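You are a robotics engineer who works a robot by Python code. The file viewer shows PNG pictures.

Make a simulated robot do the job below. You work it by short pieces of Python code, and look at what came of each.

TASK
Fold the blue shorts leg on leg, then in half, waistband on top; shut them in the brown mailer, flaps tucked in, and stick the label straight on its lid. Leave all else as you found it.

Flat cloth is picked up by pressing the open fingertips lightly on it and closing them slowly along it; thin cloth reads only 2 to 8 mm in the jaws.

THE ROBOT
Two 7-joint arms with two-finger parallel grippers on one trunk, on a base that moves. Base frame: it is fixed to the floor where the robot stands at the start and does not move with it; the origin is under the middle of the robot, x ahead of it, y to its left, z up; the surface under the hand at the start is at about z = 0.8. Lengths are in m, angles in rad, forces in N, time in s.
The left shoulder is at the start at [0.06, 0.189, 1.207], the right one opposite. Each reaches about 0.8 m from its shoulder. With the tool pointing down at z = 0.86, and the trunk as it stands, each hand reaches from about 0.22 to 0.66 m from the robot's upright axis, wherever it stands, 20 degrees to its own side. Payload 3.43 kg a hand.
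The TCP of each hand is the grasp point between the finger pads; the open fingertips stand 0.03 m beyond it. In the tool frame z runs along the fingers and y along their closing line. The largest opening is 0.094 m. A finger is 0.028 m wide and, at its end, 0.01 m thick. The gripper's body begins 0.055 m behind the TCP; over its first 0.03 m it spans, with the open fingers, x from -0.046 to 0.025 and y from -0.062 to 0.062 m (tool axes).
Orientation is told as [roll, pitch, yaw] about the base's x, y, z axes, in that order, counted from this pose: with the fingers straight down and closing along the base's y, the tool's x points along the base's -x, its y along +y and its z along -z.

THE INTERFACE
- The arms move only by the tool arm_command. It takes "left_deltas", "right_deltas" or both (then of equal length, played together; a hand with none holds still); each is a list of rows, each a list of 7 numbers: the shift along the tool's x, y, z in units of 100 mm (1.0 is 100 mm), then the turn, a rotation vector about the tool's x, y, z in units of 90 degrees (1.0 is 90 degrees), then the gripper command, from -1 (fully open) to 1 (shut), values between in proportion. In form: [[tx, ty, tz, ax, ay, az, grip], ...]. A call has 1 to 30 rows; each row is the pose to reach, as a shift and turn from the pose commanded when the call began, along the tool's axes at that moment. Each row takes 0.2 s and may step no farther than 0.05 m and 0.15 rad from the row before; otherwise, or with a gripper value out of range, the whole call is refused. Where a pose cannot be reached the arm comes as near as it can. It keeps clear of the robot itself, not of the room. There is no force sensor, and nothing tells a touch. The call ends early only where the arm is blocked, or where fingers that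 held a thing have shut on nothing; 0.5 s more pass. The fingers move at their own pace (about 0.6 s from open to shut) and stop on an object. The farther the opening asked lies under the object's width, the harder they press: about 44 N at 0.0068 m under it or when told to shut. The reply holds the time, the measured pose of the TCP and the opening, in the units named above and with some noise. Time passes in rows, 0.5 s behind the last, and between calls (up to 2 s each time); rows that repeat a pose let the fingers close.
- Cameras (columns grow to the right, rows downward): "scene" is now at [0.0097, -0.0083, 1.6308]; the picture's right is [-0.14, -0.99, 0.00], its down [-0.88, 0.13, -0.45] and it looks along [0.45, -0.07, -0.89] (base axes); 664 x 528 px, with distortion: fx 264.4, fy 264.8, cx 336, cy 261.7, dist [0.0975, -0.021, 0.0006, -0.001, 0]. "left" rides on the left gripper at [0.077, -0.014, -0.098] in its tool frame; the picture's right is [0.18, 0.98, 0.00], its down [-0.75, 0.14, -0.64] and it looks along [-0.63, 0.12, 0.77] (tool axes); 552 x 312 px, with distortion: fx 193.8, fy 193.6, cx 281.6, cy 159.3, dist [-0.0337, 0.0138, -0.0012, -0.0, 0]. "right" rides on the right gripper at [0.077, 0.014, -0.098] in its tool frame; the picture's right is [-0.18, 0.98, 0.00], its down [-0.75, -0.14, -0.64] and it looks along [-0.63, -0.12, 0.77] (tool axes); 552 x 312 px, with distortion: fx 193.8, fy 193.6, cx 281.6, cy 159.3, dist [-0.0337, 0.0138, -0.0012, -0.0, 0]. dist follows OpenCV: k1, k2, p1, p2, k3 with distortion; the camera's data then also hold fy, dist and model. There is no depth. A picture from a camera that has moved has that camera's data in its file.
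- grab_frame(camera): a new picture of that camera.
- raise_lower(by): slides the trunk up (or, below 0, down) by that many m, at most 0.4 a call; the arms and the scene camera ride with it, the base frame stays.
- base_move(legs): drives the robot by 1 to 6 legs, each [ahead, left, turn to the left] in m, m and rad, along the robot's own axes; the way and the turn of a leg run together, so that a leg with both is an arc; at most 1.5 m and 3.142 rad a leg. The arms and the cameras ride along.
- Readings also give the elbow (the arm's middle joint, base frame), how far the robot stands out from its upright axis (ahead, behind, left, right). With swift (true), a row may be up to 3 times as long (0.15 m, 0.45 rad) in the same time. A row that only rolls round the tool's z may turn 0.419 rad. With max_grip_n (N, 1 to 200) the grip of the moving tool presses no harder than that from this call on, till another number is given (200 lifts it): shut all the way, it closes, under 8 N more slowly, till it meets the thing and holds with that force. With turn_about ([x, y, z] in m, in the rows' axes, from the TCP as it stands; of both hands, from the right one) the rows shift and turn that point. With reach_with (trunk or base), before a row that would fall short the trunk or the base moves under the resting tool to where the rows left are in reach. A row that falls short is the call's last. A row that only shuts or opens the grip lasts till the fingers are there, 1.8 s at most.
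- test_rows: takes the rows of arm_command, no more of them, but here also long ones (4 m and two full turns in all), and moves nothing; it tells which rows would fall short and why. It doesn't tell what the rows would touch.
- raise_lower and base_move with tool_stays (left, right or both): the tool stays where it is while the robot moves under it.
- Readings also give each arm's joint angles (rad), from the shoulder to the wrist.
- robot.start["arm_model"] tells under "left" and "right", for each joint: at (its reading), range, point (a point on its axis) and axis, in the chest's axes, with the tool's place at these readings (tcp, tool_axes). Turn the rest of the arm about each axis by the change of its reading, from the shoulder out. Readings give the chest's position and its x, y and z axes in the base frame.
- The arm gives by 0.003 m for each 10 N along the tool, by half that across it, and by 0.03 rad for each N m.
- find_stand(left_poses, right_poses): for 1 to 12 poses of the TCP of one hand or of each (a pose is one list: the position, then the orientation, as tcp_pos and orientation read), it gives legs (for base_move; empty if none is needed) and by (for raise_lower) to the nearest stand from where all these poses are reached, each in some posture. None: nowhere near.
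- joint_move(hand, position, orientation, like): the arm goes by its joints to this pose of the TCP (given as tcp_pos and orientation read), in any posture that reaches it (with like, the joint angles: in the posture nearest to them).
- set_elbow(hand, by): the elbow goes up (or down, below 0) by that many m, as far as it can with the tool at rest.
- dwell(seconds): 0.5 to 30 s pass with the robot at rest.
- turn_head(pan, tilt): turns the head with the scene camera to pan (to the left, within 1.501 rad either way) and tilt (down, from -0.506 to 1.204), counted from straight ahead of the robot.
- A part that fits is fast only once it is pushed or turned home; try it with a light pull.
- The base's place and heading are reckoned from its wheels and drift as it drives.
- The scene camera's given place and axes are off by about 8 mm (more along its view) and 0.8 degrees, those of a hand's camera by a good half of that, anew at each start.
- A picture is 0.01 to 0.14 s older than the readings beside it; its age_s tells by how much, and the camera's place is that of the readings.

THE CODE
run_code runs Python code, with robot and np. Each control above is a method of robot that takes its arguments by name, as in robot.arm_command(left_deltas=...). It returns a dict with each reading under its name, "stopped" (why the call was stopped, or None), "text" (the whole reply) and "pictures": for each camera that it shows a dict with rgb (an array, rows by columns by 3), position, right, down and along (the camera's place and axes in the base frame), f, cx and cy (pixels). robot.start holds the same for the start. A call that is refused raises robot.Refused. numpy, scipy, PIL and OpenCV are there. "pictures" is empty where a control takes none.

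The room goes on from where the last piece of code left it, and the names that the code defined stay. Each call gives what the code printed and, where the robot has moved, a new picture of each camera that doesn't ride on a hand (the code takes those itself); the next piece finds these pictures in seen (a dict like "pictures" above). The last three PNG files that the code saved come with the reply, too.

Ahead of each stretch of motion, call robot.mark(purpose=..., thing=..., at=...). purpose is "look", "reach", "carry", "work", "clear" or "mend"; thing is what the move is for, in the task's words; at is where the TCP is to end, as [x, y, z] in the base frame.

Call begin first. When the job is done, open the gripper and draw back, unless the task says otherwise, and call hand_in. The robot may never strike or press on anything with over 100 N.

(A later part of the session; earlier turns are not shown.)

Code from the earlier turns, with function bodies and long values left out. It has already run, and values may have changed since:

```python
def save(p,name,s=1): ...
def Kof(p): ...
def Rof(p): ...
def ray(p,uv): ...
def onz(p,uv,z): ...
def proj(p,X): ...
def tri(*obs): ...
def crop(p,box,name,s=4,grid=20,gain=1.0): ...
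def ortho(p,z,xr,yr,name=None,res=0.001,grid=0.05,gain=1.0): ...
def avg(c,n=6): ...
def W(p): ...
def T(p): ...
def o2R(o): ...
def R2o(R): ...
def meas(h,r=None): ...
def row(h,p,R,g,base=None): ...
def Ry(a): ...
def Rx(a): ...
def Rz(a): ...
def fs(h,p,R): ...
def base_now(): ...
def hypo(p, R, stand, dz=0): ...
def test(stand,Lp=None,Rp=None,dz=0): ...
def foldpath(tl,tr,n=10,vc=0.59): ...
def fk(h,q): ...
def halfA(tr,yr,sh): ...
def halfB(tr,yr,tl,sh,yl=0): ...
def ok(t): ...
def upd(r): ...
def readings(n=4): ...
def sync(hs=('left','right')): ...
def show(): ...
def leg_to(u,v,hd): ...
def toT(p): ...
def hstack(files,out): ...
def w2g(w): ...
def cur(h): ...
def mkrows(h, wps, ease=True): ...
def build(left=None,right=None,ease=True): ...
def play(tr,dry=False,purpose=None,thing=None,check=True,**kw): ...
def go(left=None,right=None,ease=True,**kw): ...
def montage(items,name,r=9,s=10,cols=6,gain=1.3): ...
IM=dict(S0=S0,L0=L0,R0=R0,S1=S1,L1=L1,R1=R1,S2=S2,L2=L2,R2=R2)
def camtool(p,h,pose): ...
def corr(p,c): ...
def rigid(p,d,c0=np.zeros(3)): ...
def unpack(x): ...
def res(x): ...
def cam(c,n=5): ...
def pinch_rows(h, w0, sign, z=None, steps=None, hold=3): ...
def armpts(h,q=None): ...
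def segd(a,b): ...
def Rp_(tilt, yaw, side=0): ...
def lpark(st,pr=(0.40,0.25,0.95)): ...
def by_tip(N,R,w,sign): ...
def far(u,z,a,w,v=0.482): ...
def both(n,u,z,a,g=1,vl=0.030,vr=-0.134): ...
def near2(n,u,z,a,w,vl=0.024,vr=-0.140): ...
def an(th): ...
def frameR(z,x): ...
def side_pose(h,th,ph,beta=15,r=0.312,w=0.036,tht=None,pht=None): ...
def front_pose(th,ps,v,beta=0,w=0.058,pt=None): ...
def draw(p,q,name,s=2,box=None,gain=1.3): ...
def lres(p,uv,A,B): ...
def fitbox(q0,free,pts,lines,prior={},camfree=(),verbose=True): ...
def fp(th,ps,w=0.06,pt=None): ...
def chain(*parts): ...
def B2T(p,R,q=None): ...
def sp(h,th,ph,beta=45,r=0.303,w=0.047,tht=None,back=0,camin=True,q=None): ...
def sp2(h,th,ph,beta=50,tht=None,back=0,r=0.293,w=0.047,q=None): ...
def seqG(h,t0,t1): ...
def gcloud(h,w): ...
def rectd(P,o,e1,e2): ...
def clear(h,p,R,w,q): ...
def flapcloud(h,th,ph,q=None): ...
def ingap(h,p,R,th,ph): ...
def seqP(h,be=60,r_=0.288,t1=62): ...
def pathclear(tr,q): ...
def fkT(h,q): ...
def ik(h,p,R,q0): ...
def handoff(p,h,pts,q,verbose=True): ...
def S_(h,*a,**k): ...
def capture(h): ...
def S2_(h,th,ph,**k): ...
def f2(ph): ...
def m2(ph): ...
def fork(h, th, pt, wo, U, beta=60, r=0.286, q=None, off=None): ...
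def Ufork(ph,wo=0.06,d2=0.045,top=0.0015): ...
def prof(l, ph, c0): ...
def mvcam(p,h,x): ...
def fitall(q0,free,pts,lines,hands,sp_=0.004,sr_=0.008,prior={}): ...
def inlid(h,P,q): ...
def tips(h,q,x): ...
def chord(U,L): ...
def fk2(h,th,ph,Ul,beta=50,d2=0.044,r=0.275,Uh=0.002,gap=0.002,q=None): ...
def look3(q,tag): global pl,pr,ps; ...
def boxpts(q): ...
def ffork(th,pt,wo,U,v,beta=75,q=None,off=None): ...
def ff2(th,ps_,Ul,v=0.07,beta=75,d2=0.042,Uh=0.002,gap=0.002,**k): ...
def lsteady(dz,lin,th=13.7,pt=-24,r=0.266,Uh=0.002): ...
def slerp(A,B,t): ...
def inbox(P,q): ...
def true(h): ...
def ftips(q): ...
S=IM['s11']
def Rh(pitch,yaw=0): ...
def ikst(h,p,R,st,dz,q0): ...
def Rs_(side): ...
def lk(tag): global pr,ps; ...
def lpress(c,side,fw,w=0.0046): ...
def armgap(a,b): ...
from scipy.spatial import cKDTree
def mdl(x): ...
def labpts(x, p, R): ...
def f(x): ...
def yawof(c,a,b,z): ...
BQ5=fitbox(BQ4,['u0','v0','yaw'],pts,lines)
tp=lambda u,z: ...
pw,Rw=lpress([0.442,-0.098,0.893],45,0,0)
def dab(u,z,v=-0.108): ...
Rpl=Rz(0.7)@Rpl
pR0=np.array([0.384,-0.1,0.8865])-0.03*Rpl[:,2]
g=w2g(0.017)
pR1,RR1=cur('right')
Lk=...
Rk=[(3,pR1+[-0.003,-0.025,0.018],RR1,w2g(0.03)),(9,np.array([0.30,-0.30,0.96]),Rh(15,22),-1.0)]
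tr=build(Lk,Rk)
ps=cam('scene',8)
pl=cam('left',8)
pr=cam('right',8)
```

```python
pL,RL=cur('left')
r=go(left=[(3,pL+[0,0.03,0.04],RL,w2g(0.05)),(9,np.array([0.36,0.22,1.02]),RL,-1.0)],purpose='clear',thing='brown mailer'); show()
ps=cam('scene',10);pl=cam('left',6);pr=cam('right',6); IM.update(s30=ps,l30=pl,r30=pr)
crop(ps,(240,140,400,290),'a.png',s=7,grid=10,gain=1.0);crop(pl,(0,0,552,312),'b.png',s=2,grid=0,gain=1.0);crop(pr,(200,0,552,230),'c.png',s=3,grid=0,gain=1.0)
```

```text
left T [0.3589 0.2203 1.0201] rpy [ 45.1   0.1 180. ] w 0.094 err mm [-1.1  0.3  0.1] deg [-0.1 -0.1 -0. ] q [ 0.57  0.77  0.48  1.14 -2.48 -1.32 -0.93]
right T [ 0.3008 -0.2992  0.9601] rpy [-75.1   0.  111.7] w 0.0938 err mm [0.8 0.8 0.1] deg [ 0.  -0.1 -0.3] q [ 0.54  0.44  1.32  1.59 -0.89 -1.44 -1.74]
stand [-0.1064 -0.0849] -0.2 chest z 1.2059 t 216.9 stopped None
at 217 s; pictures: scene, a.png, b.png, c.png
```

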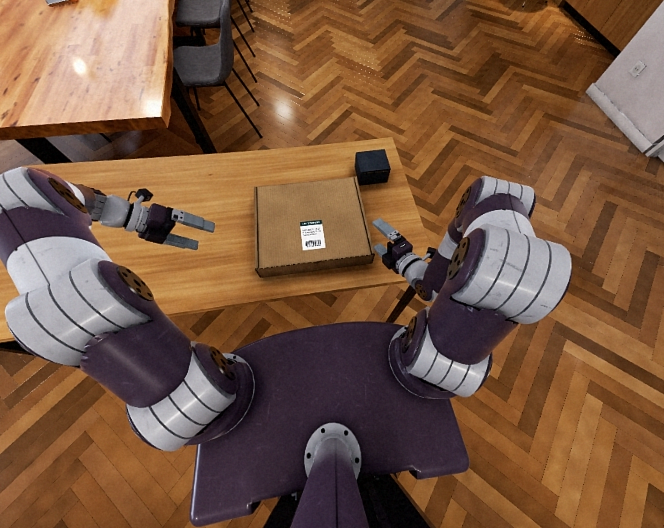

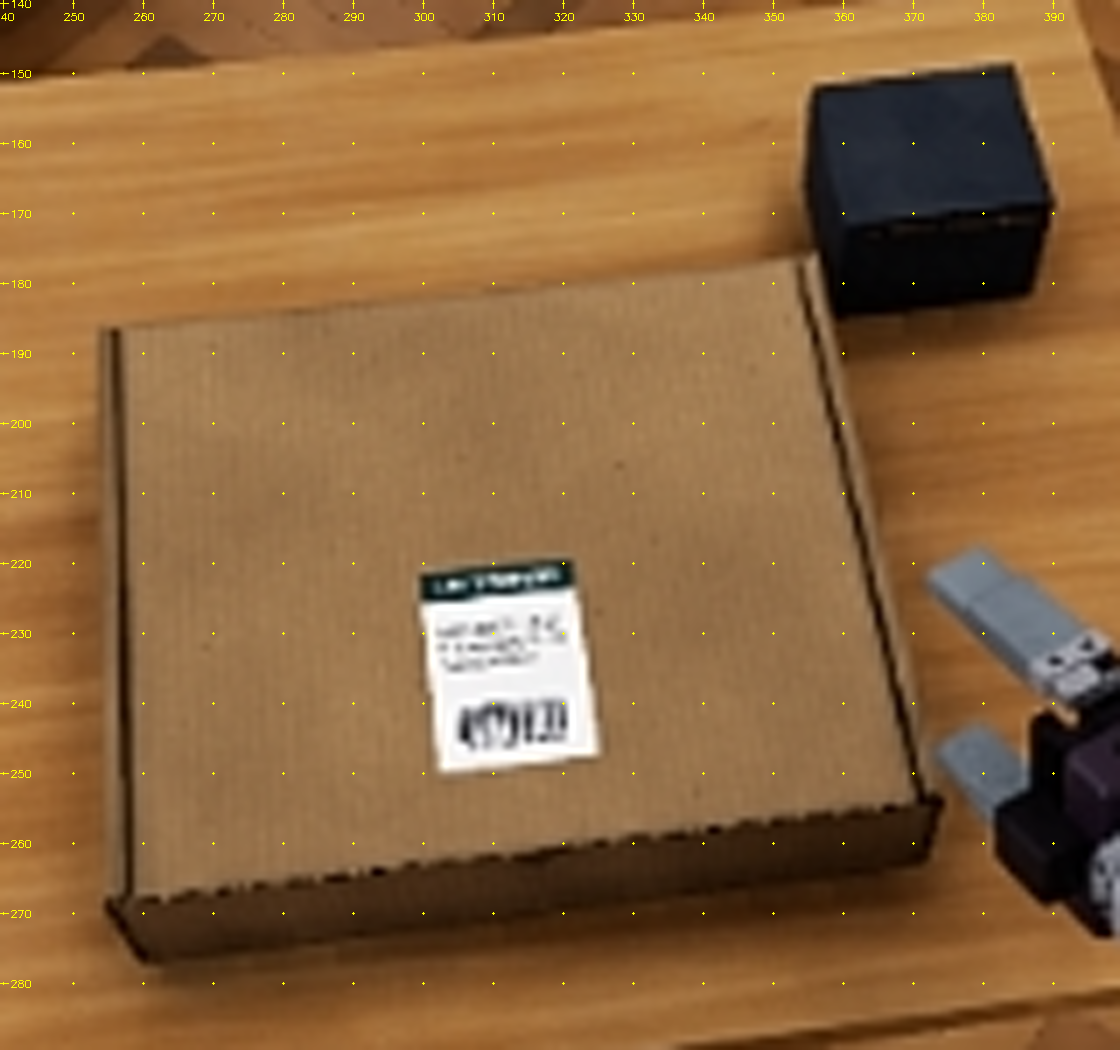

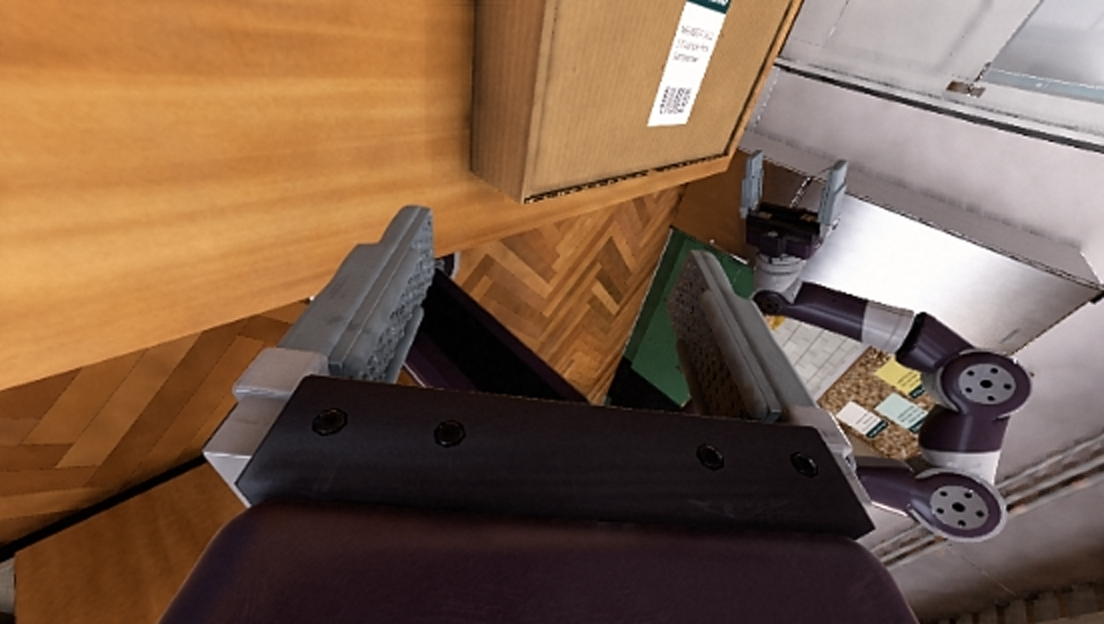

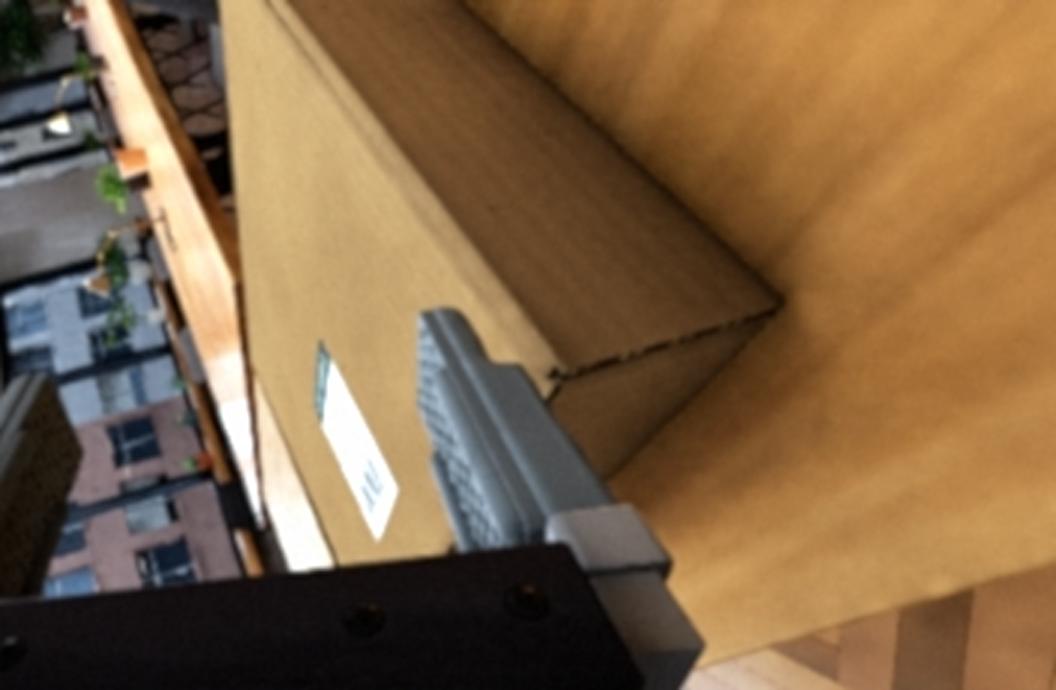

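```python
r=go(right=[(8,np.array([0.29,-0.37,1.04]),cur('right')[1],-1.0)],purpose='clear',thing='brown mailer'); show()
ps=cam('scene',10); IM['s31']=ps
S0=IM['s30']
pts=[('FLtop','s30',(254.7,268.5)),('FLbot','s30',(259.7,277.1)),('FRtop','s30',(374.3,253.8)),('FRbot','s30',(372.2,262.3)),('BLtop','s30',(253.4,186.7)),('BRtop','s30',(356.3,175.8))]
BQ6=fitbox(BQ5,['u0','v0','yaw'],pts,[])
c=[onz(S0,uv,0.865) for uv in [(299.2,221.8),(321.4,219.3),(325.2,247.3),(302.3,250.1)]]; print(np.round(c,4))
print('label edges',yawof(S0,(302.3,250.1),(299.2,221.8),0.865),yawof(S0,(325.2,247.3),(321.4,219.3),0.865),yawof(S0,(302.3,250.1),(325.2,247.3),0.865))
print('dispenser far corners now',onz(S0,(355.5,152),0.87).round(3),onz(S0,(384.3,148.7),0.87).round(3),'before',onz(S,(355.3,190.5),0.87).round(3),onz(S,(380.7,187.4),0.87).round(3))
ortho(ps,0.865,(0.25,0.85),(-0.5,0.15),'a.png',res=0.0008) if True else None
```

```text
left T [0.3591 0.2198 1.02  ] rpy [ 45.1   0.1 180. ] w 0.094 err mm [-0.9 -0.2  0. ] deg [-0.1 -0.1 -0. ] q [ 0.57  0.77  0.48  1.14 -2.48 -1.31 -0.93]
right T [ 0.29   -0.3699  1.0398] rpy [-75.1  -0.1 111.9] w 0.0938 err mm [ 0.   0.1 -0.2] deg [ 0.1 -0.1 -0.1] q [ 0.83  0.2   1.15  1.78 -1.22 -1.31 -1.56]
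stand [-0.1064 -0.0849] -0.2 chest z 1.2059 t 219.5 stopped None
{'u0': 0.31, 'v0': -0.0929, 'yaw': -0.2224} cost 1.7 12
[-0.  -0.3  0.7  0.3  0.1 -0.9 -0.7  0.8  0.3 -0.2 -0.5  0.7]
[[ 0.4716 -0.0529  0.865 ]
 [ 0.4713 -0.1314  0.865 ]
 [ 0.3554 -0.1298  0.865 ]
 [ 0.3557 -0.0531  0.865 ]]
label edges (np.float64(0.1), np.float64(0.1159)) (np.float64(-0.81), np.float64(0.1159)) (np.float64(-0.24), np.float64(0.0767))
dispenser far corners now [ 0.777 -0.309  0.87 ] [ 0.777 -0.428  0.87 ] before [ 0.792 -0.307  0.87 ] [ 0.793 -0.425  0.87 ]
at 220 s; pictures: scene, a.png
```

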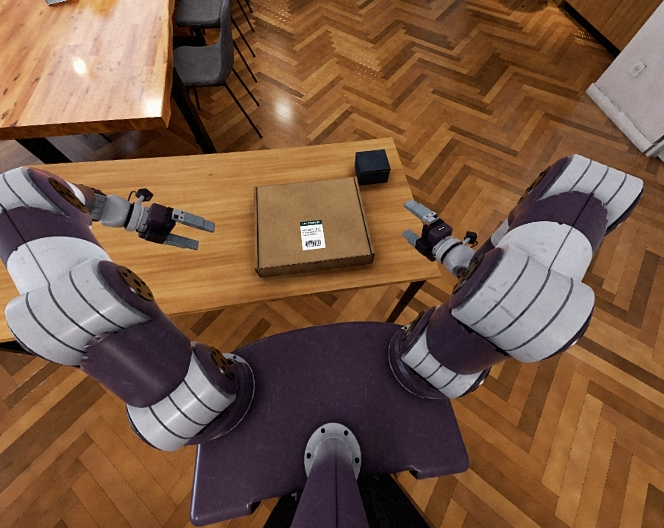

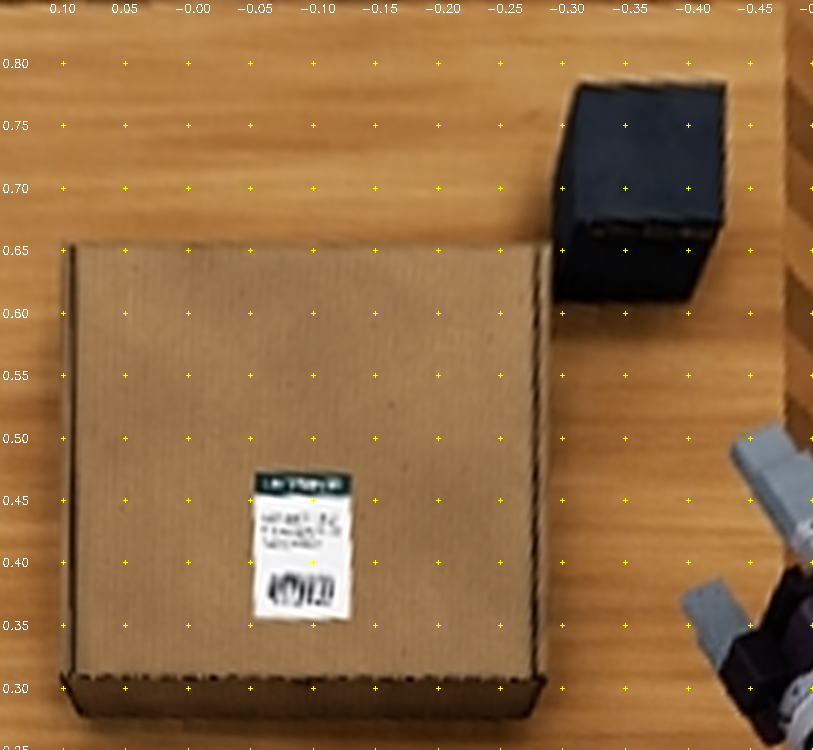

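Request:
hand_in()

```text
Handed in.
```

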